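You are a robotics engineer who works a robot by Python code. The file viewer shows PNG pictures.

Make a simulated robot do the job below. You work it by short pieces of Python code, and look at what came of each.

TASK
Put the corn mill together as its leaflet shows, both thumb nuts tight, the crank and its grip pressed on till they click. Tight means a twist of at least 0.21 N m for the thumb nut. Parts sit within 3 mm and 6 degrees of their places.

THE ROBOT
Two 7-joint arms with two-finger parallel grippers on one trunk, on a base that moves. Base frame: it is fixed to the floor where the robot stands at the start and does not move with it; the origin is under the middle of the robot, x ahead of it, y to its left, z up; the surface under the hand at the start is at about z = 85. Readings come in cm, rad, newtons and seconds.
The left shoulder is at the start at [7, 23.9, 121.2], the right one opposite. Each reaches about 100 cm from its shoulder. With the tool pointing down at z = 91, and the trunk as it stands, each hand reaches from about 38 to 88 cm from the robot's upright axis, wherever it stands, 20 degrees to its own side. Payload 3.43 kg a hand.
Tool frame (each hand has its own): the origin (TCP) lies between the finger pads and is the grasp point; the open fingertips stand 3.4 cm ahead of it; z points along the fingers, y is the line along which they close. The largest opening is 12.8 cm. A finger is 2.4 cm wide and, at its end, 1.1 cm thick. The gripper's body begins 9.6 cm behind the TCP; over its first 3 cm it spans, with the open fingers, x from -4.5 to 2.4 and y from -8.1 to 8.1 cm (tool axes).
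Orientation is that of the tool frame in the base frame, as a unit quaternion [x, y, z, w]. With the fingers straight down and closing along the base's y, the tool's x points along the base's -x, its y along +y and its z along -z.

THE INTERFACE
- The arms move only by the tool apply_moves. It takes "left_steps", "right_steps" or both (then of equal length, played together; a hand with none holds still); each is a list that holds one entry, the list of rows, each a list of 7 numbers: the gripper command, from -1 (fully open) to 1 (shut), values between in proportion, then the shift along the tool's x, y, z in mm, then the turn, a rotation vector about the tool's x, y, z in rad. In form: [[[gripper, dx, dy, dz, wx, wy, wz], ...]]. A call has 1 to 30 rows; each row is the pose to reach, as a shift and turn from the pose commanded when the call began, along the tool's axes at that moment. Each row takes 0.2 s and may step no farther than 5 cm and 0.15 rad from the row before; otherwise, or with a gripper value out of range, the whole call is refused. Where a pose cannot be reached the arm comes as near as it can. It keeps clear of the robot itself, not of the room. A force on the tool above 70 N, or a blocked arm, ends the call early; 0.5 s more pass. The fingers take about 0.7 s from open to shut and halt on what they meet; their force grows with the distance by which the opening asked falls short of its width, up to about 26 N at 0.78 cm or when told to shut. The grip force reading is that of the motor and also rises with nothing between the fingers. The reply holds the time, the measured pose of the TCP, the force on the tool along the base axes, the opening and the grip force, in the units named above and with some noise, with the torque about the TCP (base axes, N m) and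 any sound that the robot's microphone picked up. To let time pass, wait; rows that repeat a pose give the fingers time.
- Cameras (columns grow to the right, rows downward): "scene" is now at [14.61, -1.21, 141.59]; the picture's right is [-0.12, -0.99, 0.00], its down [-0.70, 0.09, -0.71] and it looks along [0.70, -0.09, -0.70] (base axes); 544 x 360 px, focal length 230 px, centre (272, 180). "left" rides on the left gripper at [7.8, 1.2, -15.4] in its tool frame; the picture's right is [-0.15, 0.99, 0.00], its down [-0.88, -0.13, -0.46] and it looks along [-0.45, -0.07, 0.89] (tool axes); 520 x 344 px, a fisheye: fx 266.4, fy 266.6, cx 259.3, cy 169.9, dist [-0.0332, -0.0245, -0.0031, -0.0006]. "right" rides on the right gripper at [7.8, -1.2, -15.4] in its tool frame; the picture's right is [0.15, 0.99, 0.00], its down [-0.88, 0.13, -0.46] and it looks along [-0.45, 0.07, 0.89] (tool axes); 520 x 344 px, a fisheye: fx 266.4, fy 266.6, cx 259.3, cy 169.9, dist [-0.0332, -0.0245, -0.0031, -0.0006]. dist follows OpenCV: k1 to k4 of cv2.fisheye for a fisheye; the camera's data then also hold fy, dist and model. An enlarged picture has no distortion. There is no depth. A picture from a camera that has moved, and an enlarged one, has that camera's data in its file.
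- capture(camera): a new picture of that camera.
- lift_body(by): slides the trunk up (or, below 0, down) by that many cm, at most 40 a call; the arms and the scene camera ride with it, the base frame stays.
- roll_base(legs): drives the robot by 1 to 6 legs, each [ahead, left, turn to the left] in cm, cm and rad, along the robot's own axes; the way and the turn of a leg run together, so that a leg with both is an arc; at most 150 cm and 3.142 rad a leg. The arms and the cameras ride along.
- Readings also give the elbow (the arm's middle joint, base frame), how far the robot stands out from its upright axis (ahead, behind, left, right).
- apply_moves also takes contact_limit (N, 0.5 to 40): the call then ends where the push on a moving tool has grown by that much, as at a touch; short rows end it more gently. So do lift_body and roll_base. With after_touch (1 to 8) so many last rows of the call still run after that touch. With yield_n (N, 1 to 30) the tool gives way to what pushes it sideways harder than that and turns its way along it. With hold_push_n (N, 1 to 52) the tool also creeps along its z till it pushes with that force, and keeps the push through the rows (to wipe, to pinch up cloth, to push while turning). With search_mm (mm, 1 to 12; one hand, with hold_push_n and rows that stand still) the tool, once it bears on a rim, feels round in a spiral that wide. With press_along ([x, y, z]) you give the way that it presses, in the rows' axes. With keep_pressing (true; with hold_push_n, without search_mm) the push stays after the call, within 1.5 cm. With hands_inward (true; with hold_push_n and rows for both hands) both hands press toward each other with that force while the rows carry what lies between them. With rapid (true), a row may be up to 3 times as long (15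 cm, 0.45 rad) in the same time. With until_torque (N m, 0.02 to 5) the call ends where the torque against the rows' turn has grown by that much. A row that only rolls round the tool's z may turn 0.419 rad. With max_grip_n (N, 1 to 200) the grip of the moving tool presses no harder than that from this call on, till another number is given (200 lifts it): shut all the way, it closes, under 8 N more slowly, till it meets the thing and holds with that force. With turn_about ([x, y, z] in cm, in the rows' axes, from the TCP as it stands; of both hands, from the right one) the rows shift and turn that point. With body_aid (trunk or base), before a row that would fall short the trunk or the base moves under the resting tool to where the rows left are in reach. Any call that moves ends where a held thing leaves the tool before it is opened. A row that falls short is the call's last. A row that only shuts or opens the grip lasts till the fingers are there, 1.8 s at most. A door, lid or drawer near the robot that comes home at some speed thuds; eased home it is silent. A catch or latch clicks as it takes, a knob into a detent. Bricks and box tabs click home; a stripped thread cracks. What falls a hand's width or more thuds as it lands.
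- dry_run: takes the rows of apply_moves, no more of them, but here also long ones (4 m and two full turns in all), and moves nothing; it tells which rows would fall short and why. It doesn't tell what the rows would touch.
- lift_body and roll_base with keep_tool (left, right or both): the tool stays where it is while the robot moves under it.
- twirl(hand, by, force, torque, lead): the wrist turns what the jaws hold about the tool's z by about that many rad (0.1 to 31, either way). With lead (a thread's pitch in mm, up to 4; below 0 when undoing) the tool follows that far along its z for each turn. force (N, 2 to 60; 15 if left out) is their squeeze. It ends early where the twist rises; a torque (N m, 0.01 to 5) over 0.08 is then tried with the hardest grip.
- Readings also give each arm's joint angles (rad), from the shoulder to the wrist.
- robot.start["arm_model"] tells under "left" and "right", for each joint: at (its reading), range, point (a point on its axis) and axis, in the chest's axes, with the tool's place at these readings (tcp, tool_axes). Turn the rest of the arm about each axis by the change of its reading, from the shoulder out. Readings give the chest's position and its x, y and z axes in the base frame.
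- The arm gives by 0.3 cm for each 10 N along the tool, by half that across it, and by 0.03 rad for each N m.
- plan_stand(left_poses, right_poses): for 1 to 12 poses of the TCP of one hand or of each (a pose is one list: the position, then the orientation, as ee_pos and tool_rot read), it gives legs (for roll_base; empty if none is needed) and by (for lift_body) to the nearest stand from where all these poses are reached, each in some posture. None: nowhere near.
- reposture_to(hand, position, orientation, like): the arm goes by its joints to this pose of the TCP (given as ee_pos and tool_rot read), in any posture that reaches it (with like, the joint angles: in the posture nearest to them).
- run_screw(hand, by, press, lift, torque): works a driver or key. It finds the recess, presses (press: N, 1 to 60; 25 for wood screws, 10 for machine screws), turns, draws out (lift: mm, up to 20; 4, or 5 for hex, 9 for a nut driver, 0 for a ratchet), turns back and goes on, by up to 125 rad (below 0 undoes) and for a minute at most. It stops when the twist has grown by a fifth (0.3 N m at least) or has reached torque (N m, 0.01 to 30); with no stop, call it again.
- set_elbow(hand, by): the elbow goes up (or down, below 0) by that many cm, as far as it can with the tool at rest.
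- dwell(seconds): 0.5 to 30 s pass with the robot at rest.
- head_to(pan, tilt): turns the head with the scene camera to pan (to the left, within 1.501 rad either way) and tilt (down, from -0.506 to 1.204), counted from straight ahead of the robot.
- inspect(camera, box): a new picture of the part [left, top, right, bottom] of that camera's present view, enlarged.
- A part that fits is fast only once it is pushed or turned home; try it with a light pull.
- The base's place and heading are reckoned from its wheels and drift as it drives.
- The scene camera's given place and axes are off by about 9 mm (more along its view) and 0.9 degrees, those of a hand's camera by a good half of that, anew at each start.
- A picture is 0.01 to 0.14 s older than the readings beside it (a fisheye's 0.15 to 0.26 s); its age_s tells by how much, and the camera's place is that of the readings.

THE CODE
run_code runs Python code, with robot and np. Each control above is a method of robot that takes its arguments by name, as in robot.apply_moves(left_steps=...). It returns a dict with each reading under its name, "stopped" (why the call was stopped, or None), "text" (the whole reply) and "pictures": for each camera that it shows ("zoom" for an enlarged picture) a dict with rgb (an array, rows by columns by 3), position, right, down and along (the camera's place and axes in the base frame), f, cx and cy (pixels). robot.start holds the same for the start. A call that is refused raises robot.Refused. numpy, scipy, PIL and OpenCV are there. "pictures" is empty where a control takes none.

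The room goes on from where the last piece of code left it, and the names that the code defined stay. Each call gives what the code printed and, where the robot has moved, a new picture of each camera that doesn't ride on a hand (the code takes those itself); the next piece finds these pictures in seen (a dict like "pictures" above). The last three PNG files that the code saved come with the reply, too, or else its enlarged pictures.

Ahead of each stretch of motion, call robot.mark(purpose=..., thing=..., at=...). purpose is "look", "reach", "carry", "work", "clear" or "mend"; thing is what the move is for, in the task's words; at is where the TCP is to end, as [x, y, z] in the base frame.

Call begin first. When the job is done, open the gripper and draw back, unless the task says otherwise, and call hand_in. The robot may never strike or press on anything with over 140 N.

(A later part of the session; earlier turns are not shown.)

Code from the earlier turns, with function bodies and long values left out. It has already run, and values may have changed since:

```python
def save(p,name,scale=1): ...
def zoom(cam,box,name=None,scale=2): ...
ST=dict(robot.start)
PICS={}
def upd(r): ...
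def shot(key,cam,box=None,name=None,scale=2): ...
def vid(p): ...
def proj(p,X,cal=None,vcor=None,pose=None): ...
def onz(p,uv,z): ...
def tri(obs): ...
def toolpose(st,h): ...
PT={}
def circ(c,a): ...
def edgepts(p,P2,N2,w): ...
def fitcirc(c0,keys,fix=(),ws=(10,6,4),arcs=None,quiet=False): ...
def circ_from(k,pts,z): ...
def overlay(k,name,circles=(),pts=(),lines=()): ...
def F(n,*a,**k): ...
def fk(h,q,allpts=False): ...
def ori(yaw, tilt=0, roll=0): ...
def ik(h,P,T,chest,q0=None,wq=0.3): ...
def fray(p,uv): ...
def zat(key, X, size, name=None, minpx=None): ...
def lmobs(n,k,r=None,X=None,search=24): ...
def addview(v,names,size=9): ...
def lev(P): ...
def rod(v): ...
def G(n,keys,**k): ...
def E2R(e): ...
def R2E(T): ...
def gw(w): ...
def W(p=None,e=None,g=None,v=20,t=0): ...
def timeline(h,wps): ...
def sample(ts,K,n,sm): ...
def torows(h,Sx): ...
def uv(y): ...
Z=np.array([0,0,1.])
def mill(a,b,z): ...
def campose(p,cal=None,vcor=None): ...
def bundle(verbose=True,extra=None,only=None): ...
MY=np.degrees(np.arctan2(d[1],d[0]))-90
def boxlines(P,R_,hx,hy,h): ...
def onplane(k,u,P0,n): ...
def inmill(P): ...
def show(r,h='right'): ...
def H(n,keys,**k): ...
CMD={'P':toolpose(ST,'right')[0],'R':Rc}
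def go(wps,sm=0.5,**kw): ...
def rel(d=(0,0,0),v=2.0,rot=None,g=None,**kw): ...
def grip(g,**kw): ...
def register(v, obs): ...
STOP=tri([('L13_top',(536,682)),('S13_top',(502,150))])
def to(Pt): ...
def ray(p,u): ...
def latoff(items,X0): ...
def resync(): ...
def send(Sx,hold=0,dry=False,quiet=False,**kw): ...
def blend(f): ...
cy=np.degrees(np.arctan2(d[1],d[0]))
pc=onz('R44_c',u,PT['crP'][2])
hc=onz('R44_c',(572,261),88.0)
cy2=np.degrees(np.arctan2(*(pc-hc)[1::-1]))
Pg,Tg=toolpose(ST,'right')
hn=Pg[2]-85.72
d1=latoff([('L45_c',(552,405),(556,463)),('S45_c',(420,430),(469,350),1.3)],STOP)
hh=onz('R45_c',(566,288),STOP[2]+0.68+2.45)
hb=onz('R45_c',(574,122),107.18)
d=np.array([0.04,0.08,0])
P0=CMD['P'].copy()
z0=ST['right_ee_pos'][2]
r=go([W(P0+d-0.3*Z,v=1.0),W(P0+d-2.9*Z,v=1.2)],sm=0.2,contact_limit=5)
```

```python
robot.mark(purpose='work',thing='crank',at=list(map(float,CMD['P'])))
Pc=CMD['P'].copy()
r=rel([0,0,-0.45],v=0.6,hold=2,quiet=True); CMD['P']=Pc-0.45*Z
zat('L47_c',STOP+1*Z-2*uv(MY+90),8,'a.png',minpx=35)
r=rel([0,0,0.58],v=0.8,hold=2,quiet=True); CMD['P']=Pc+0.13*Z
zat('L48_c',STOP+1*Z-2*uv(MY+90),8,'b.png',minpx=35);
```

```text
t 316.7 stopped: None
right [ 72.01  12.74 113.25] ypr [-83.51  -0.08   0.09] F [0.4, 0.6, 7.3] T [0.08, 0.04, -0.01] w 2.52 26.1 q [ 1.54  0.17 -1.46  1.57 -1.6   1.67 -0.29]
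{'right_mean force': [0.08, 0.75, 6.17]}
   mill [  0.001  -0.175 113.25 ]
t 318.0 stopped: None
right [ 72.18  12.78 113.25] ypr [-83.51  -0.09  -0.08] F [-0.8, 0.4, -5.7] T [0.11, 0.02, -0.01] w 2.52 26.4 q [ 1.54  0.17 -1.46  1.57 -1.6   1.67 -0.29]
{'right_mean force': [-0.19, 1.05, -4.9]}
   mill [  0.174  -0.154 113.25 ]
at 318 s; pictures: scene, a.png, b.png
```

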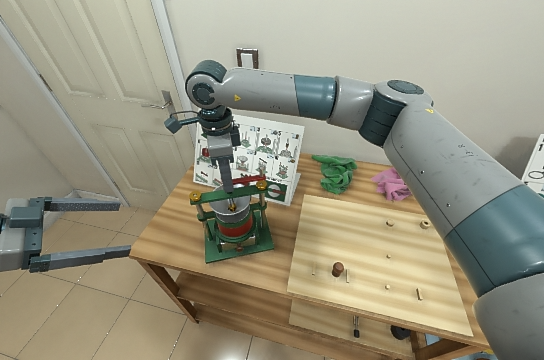

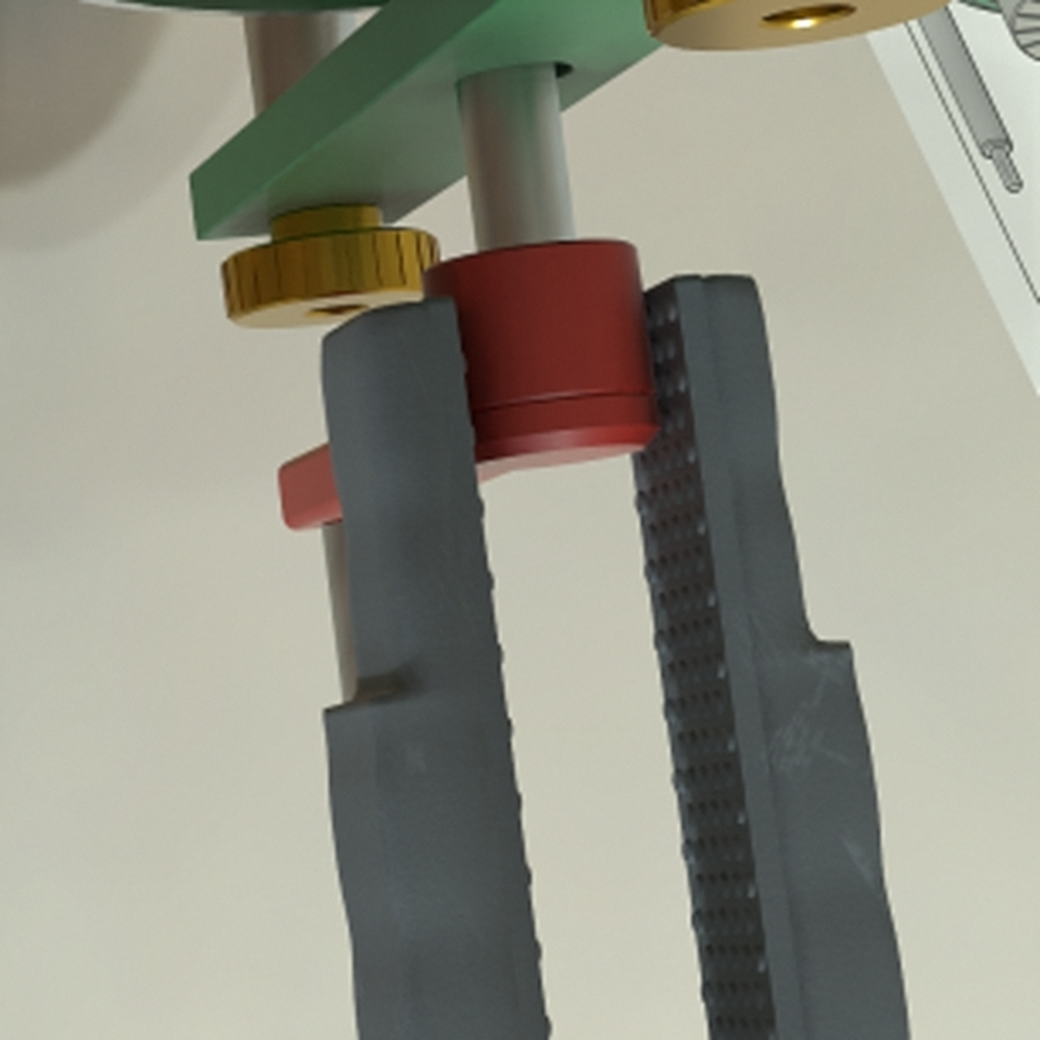

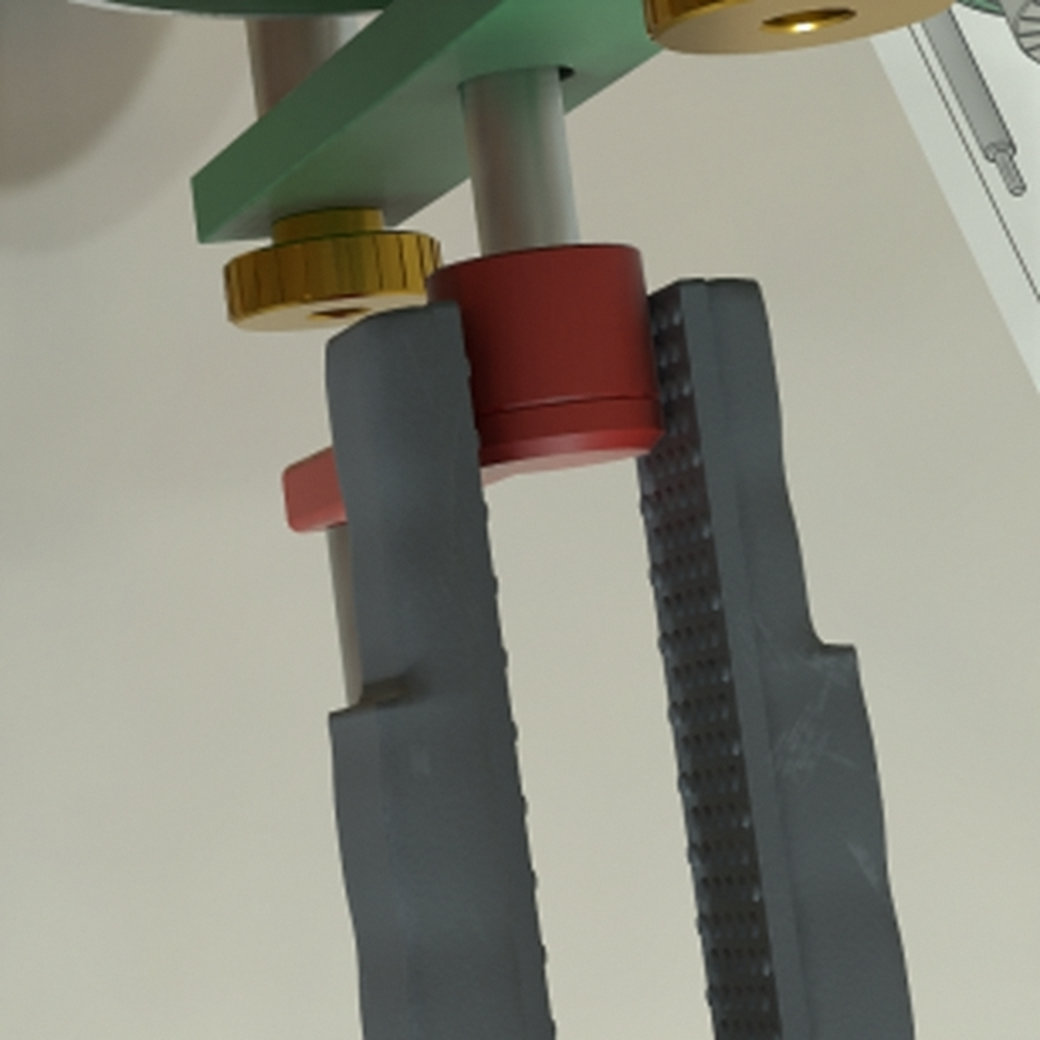

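```python
zat('L48_g',[54.95,-16.3,88],8,'a.png',minpx=28); zat('S48_g',[54.95,-16.3,88],6,'b.png',minpx=20); save(PICS['R2_grip'],'c.png',2)
```

```text
at 318 s; pictures: a.png, b.png, c.png
```

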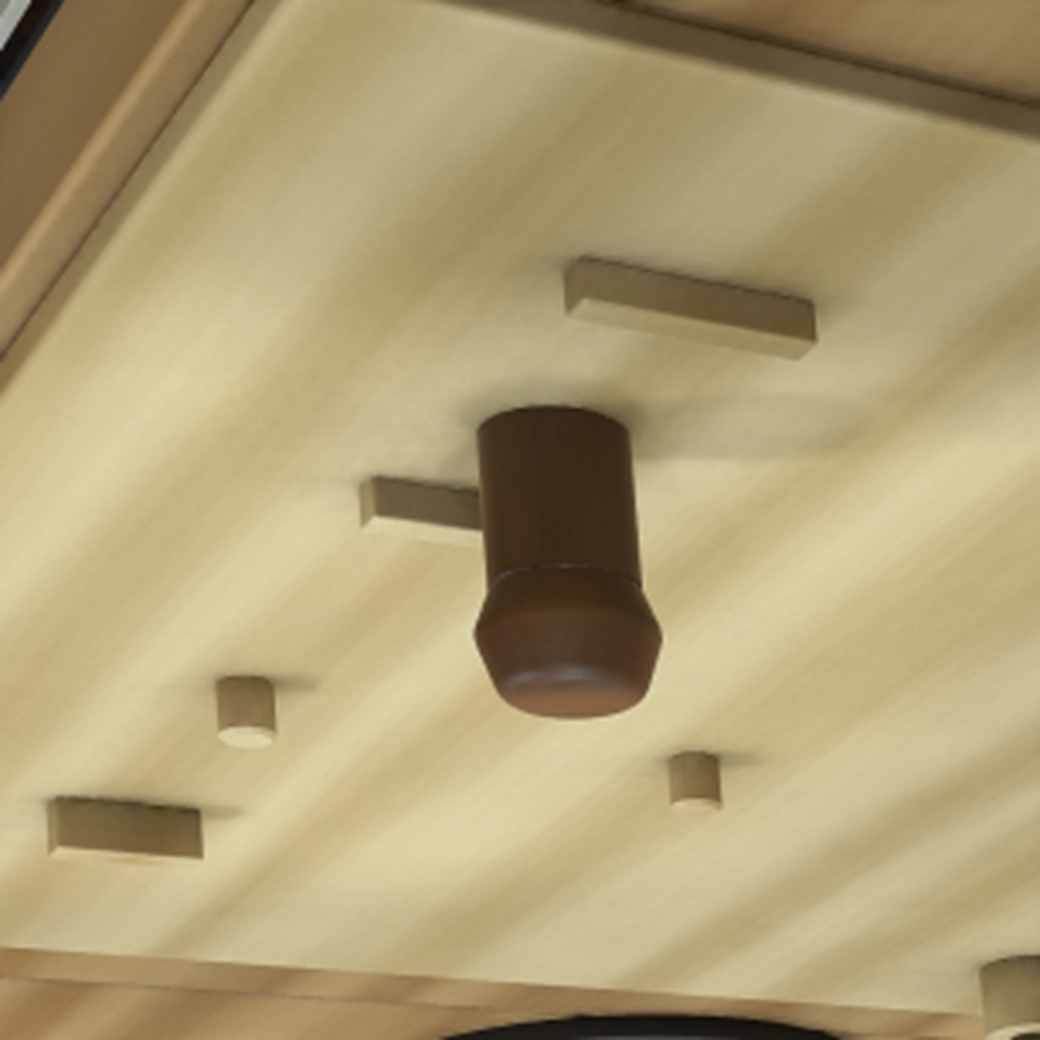

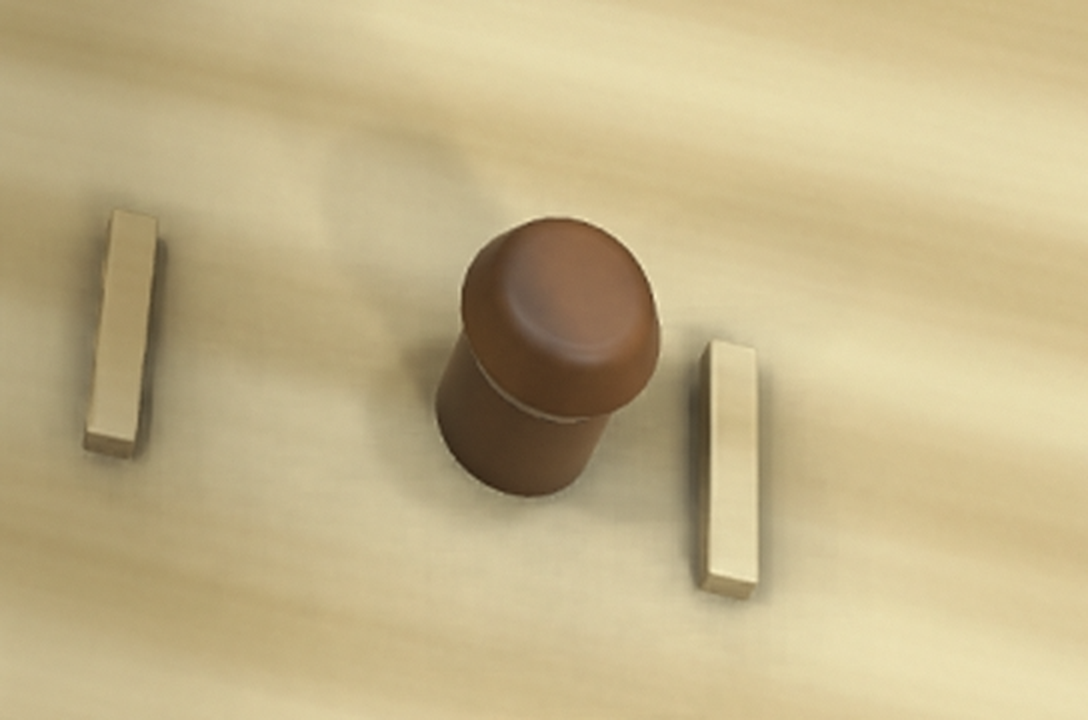

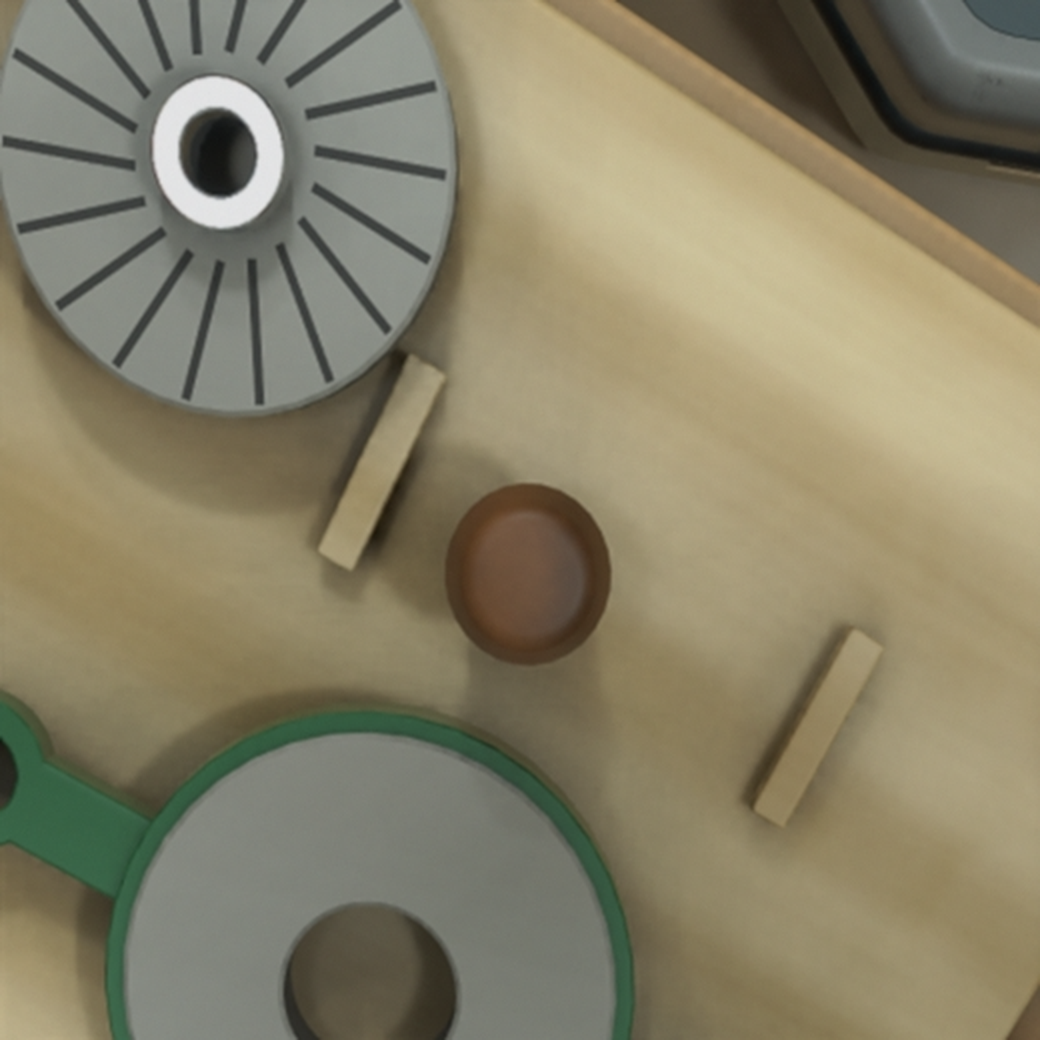

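```python
gc=tri([('L48_g',(568,635)),('S48_g',(561,322)),('R2_grip',(528,574))]); print(gc)
gp=np.r_[gc[:2],91.3]
robot.mark(purpose='clear',thing='crank',at=list(map(float,CMD['P']+5*Z)))
rel([0,0,-0.2],v=1.0,g=gw(4.8),hold=1,quiet=True)
robot.mark(purpose='reach',thing='grip',at=list(map(float,gp)))
P0=CMD['P'].copy()
wr=[W(P0+6*Z,v=10),W(mill(-9,-5,118.5),(-72,0),gw(5)),W(gp+10*Z,(-40,0)),W(gp+4*Z,v=10)]
go(wr); blend(0.3)
zat('R49_g',gc,8,'a.png'); zat('L49_c',mill(0,-5,112),8,'b.png',minpx=35); zat('S49_c',mill(0,-3,111),8,'c.png')
```

```text
[ 54.918 -16.256  89.537]
t 318.8 stopped: None
right [ 71.98  12.85 113.21] ypr [-83.51  -0.     0.  ] F [-0.5, -0.8, 0.3] T [0.02, 0.02, -0.03] w 4.81 0.0 q [ 1.54  0.17 -1.46  1.57 -1.6   1.67 -0.29]
   mill [ -0.018  -0.063 113.21 ]
   err [0.052 0.126 0.24 ]
t 323.6 stopped: None
right [ 54.97 -16.13  95.54] ypr [-39.99  -0.11  -0.04] F [0.7, -0.6, -0.8] T [0.03, -0.01, -0.01] w 4.81 0.2 q [ 1.18  0.94 -1.6   2.3  -1.98  1.47 -1.06]
   mill [-19.999 -27.08   95.54 ]
at 324 s; pictures: scene, a.png, b.png, c.png
```

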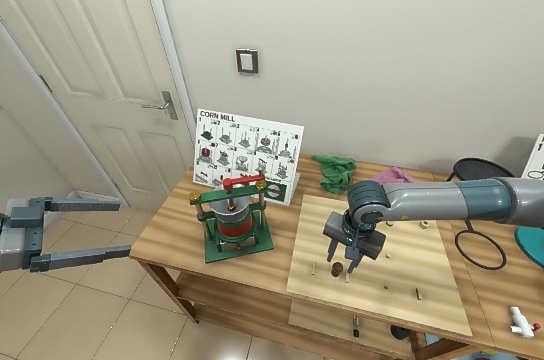

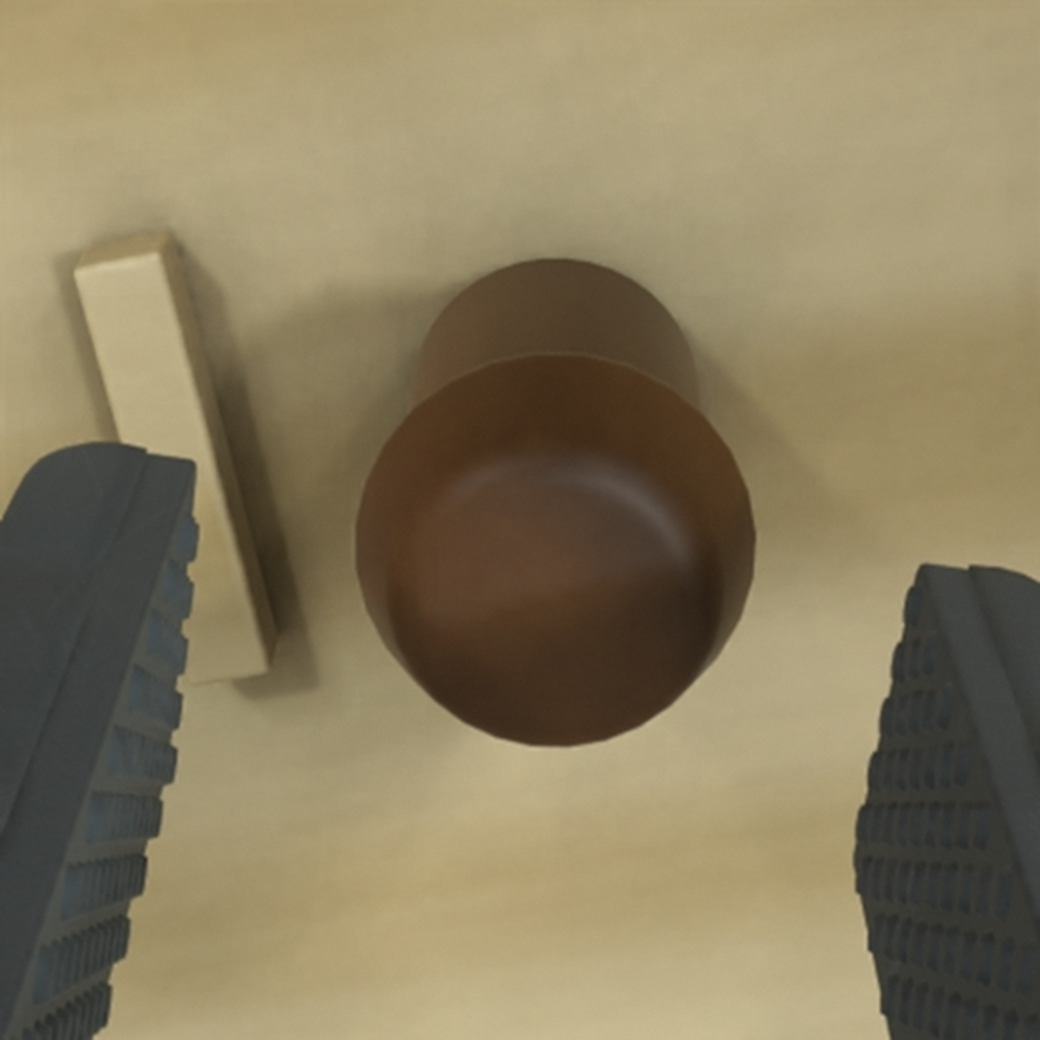

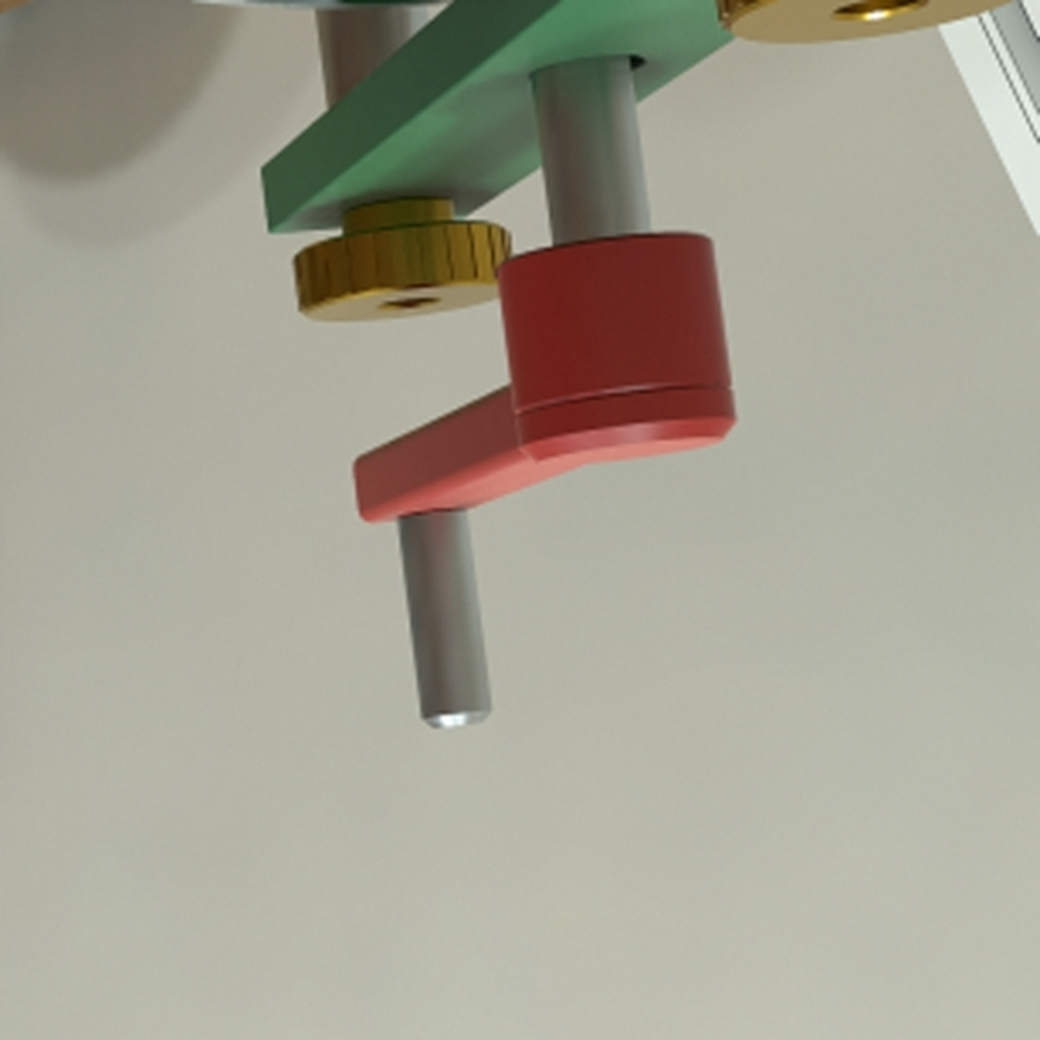

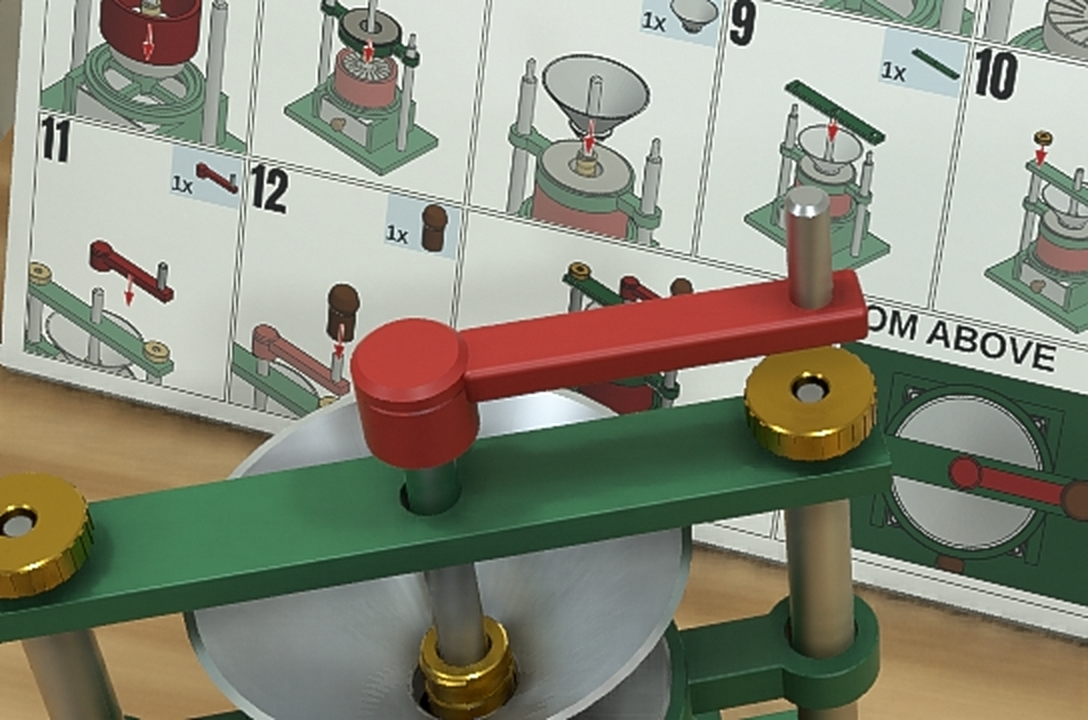

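```python
register('L49',[('L49_c',PT['postR']+0.22*Z,(410,303)),('L49_c',PT['postL']+0.22*Z,(877,9))])
register('S49',[('S49_c',PT['postR'],(809.5,393)),('S49_c',PT['postL'],(19,524))])
PIN=tri([('L49_c',(457,725)),('S49_c',(805,197))]); print('pin',PIN,inmill(PIN))
g2=onz('R49_g',(556,544),89.6); print(g2)
go([W(to([g2[0],g2[1],91.3]),(-40,0),v=6)],sm=0.3); blend(0.3)
r=grip(1.0); Pg,Tg=toolpose(ST,'right')
hn=Pg[2]-85.72
if 2.5<r['right_gripper_width']<3.4:
    Pt=PIN+(0.55+hn)*Z
    robot.mark(purpose='carry',thing='grip',at=list(map(float,Pt-3.3*Z)))
    wr=[W(CMD['P']+5*Z+[0.5,0,0],v=10),W(Pt+[-5,-6,1.2],(MY,0)),W(Pt+1.6*Z+[-0.3,-0.3,0],v=12),W(Pt,v=5)]
    go(wr); blend(0.3)
    zat('L50_g',PIN+1*Z,8,'a.png',minpx=35); zat('S50_g',PIN,8,'b.png'); zat('R50_g',PIN+3*Z,8,'c.png')
```

```text
L49 reg [0.034 0.104 0.   ] [-0.039 -0.012 -0.129] res [-0.7  0.3  0.5 -0.2]
S49 reg [-0.083 -0.019  0.029] [-0.071  0.053  0.057] res [ 0.6 -0.5 -0.5  0.6]
pin [ 72.894   3.843 114.562] [ -0.062  -9.116 114.562]
[ 55.085 -16.05   89.6  ]
   err [ 0.036  0.005 -0.006]
t 325.1 stopped: None
right [ 55.09 -16.12  91.15] ypr [-39.99  -0.07  -0.15] F [0.4, -1.1, 0.2] T [0.01, -0.02, 0.01] w 4.81 0.0 q [ 1.1   0.92 -1.63  2.24 -2.06  1.42 -1.08]
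   mill [-19.879 -27.083  91.15 ]
t 325.6 stopped: None
right [ 55.04 -16.14  91.18] ypr [-39.99  -0.07  -0.15] F [0.3, 0.5, -0.4] T [0.01, -0.01, 0.01] w 3.0 26.7 q [ 1.1   0.92 -1.63  2.24 -2.06  1.42 -1.08]
{'right_mean force': [0.11, -0.08, -0.1]}
   mill [-19.931 -27.097  91.18 ]
   err [-0.044  0.057  0.078]
t 330.4 stopped: None
right [ 72.85   3.9  120.65] ypr [ 6.31 -0.24 -0.1 ] F [-0.4, 0.3, 0.6] T [0.03, 0.02, -0.01] w 3.0 26.0 q [ 1.69  0.36 -1.48  1.66 -1.45  1.69 -1.93]
   mill [ -0.1    -9.055 120.65 ]
at 330 s; pictures: scene, a.png, b.png, c.png
```

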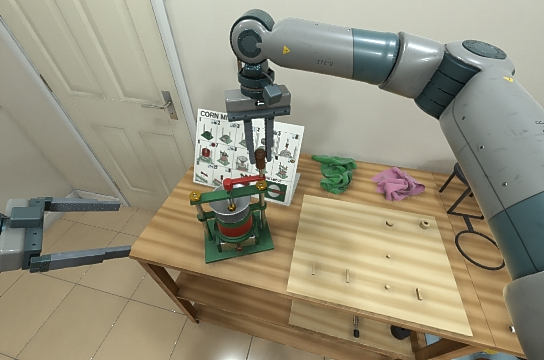

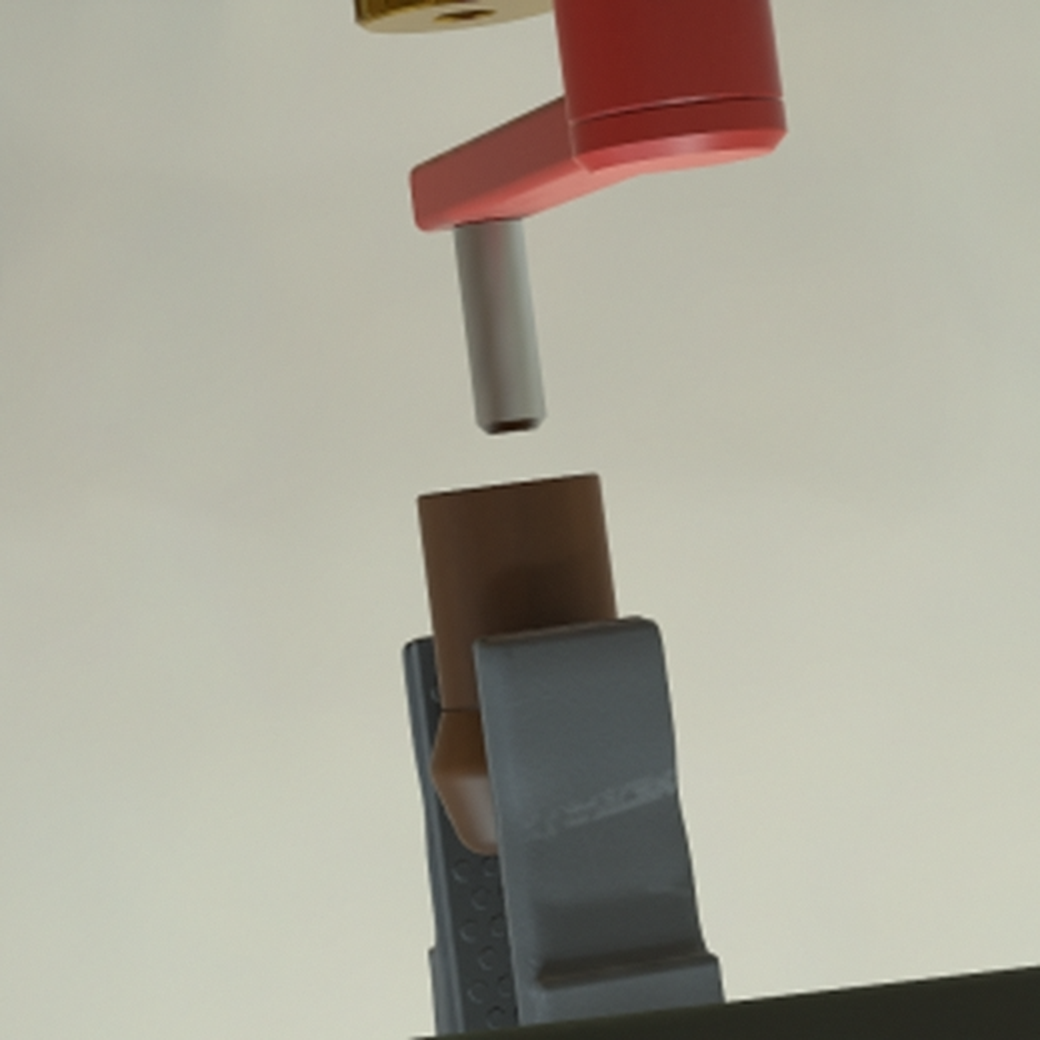

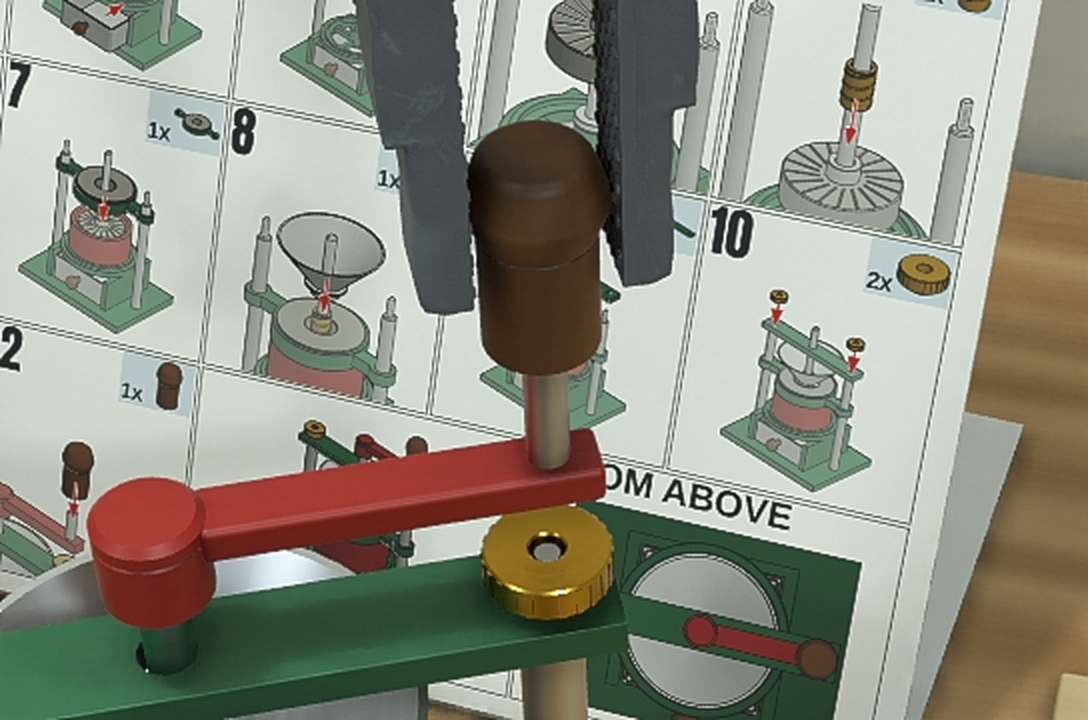

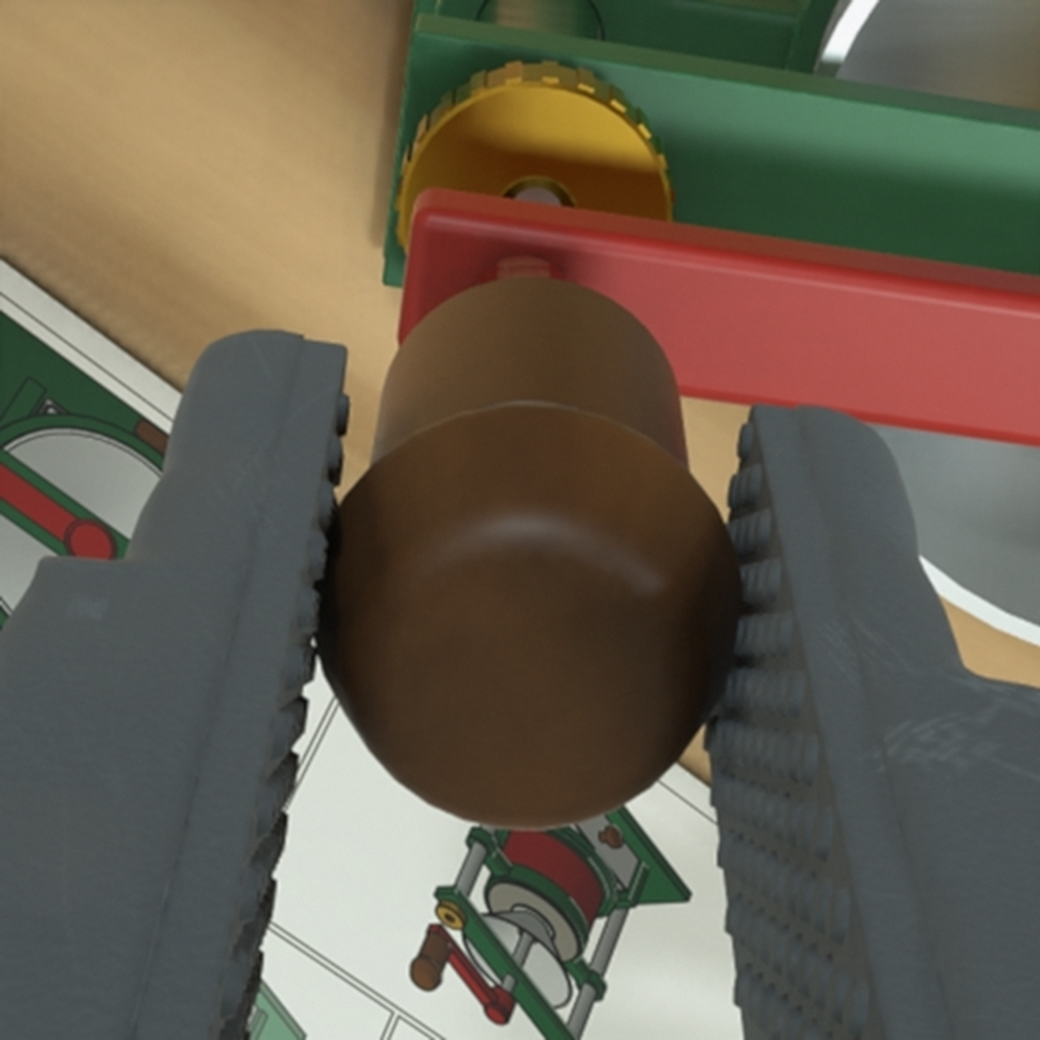

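```python
d=-latoff([('L50_g',(513,432),(507.5,485)),('S50_g',(546,385),(541,330))],PIN); print(d)
assert np.linalg.norm(d)<0.4
P0=CMD['P'].copy(); z0=ST['right_ee_pos'][2]
robot.mark(purpose='work',thing='grip',at=list(map(float,P0+d-3.6*Z)))
r=go([W(P0+d-0.25*Z,v=0.9),W(P0+d-4.2*Z,v=1.3)],sm=0.2,contact_limit=5); print('sank',z0-r['right_ee_pos'][2])
zat('L51_g',PIN-2*Z,8,'a.png',minpx=35); zat('S51_g',PIN-2*Z,8,'b.png');
```

```text
L50_g lat -0.170 dz 0.73
   S50_g lat 0.051 dz 1.61
[ 0.209 -0.063 -0.   ]
t 334.8 stopped: stopped in row 19 (right hand): the force on the tool changed by as much as was asked; the commanded pose now lies on the row's line, as far along as the tool got
right [ 73.07   3.82 116.88] ypr [ 5.96 -0.1   0.23] F [-0.2, 2.1, 0.6] T [0.1, -0.03, -0.02] w 3.0 25.4 q [ 1.64  0.36 -1.5   1.67 -1.5   1.65 -1.94]
{'heard': 'snap'}
   mill [  0.111  -9.157 116.88 ]
sank 3.7700000000000102
at 335 s; pictures: scene, a.png, b.png
```

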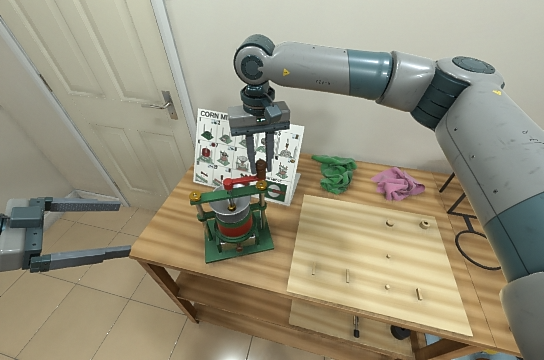

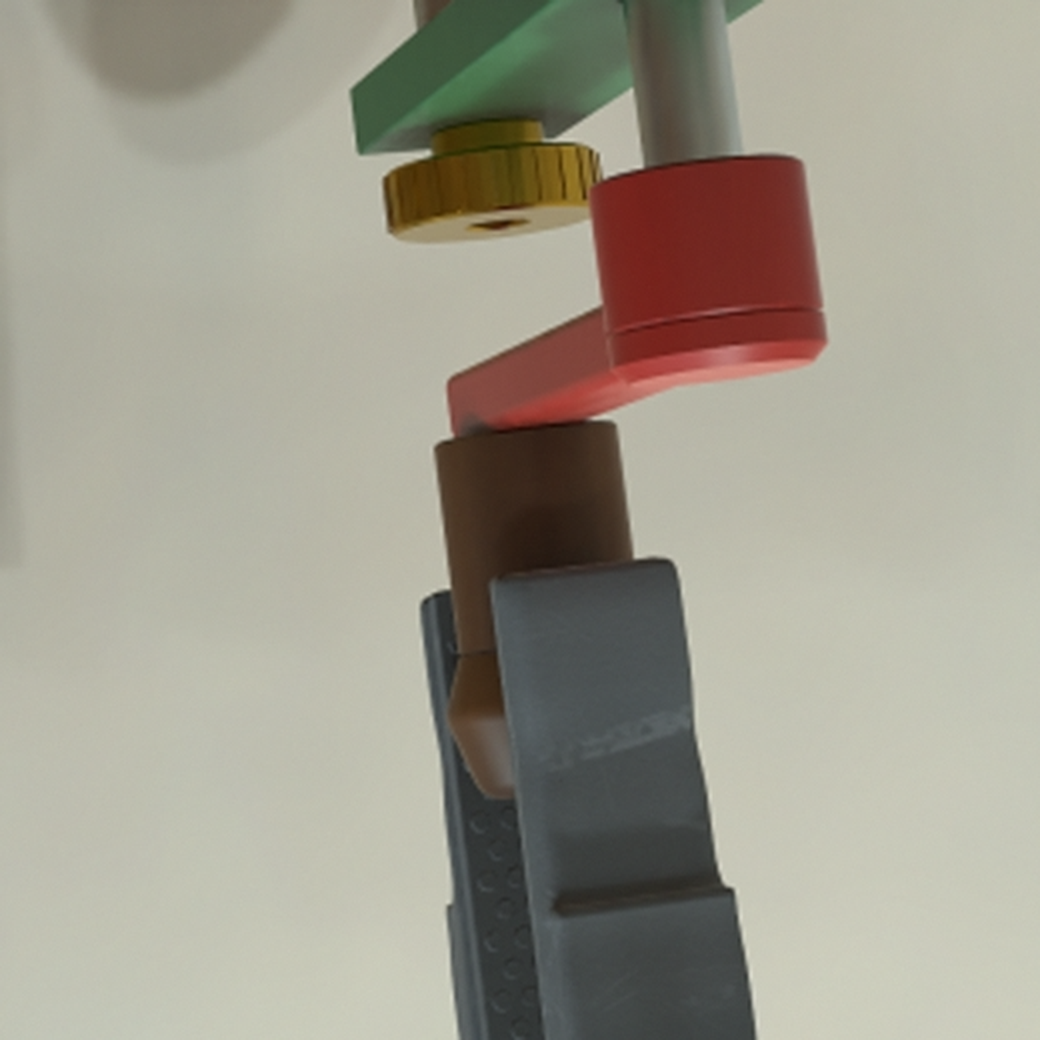

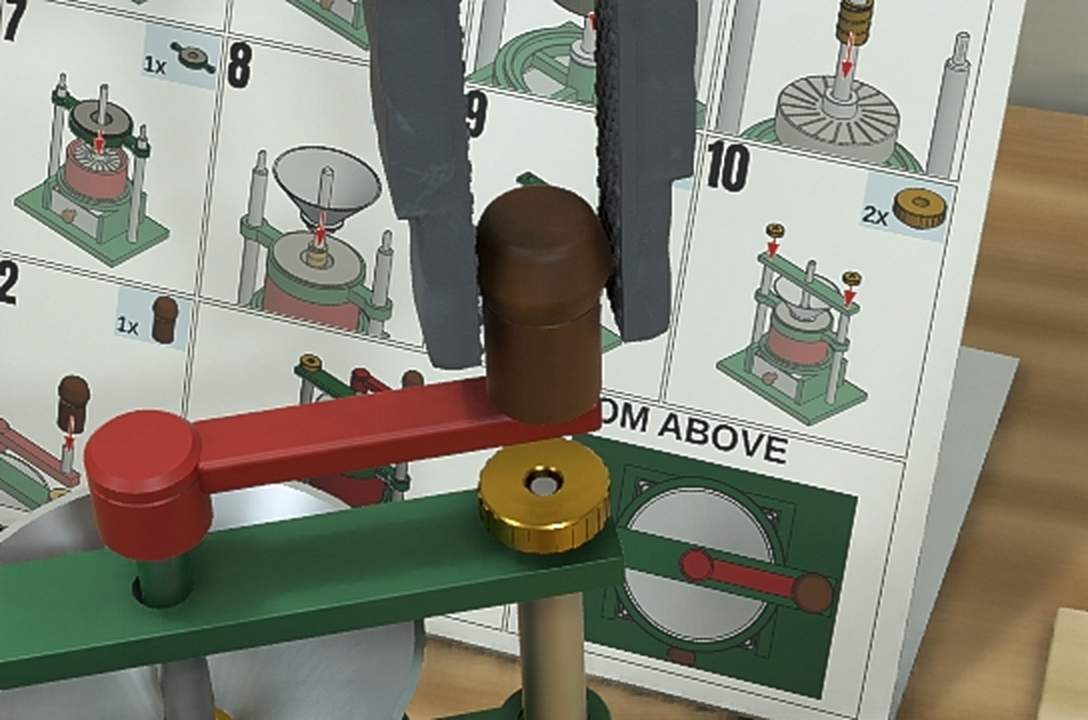

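```python
Pc=CMD['P'].copy()
r=rel([0,0,0.25],v=0.7,hold=2,quiet=True); CMD['P']=Pc+0.25*Z
zat('L52_g',PIN-2*Z,8,'a.png',minpx=35);
```

```text
t 335.6 stopped: None
right [ 73.06   3.83 116.9 ] ypr [ 5.96 -0.1   0.23] F [-0.7, 1.7, -5.3] T [0.12, -0.01, -0.07] w 3.0 26.0 q [ 1.64  0.37 -1.5   1.67 -1.5   1.65 -1.93]
{'right_mean force': [0.12, 2.68, -3.74]}
   mill [  0.102  -9.146 116.9  ]
at 336 s; pictures: scene, a.png
```

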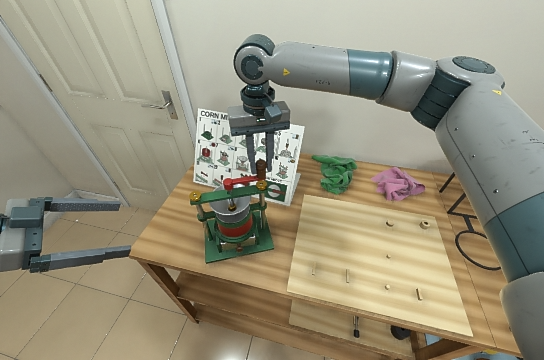

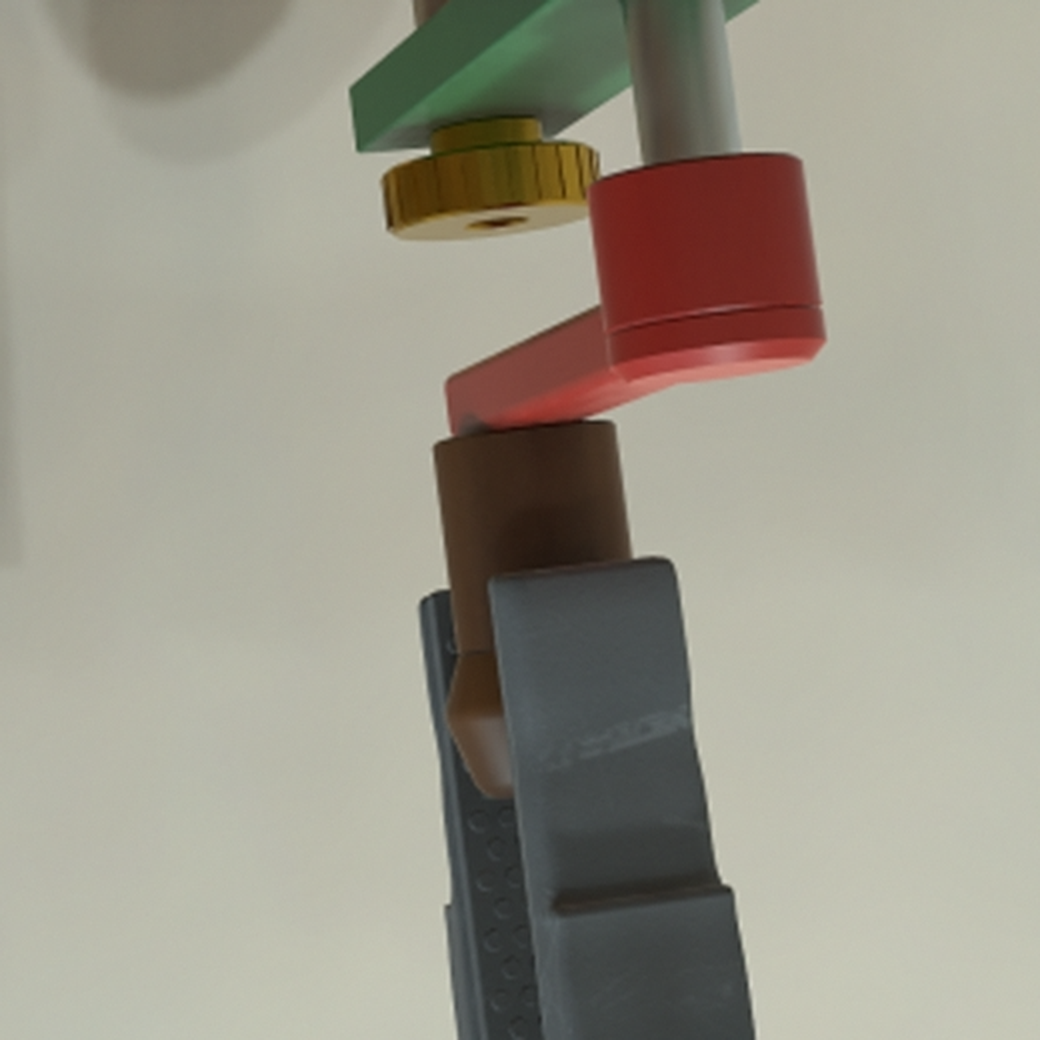

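```python
endp=np.array([62,-14,123.])
robot.mark(purpose='clear',thing='grip',at=list(map(float,endp)))
rel([0,0,-0.25],v=1.3,g=gw(6),hold=1,quiet=True)
P0=CMD['P'].copy()
go([W(P0+6.5*Z,v=10),W(endp,(0,0),-1.0)])
zat('S53_m',mill(0,0,101),30,'a.png'); zat('L53_m',mill(0,0,101),32,'b.png'); zat('R53_m',mill(0,0,100),30,'c.png');
```

```text
t 336.5 stopped: None
right [ 73.1    3.72 116.89] ypr [ 5.96 -0.22  0.13] F [-0.2, 0.2, 1.0] T [-0.01, -0.01, 0.0] w 5.98 0.0 q [ 1.64  0.36 -1.5   1.67 -1.5   1.65 -1.94]
   mill [  0.13  -9.26 116.89]
   err [-0.1  -0.06 -0.02]
t 339.1 stopped: None
right [ 61.9  -14.06 122.98] ypr [0.   0.46 0.  ] F [0.5, 0.3, 0.3] T [-0.02, -0.02, -0.01] w 12.79 0.0 q [ 1.72  0.84 -1.4   2.14 -1.34  1.75 -1.8 ]
   mill [-12.889 -25.755 122.98 ]
at 339 s; pictures: scene, a.png, b.png, c.png
```

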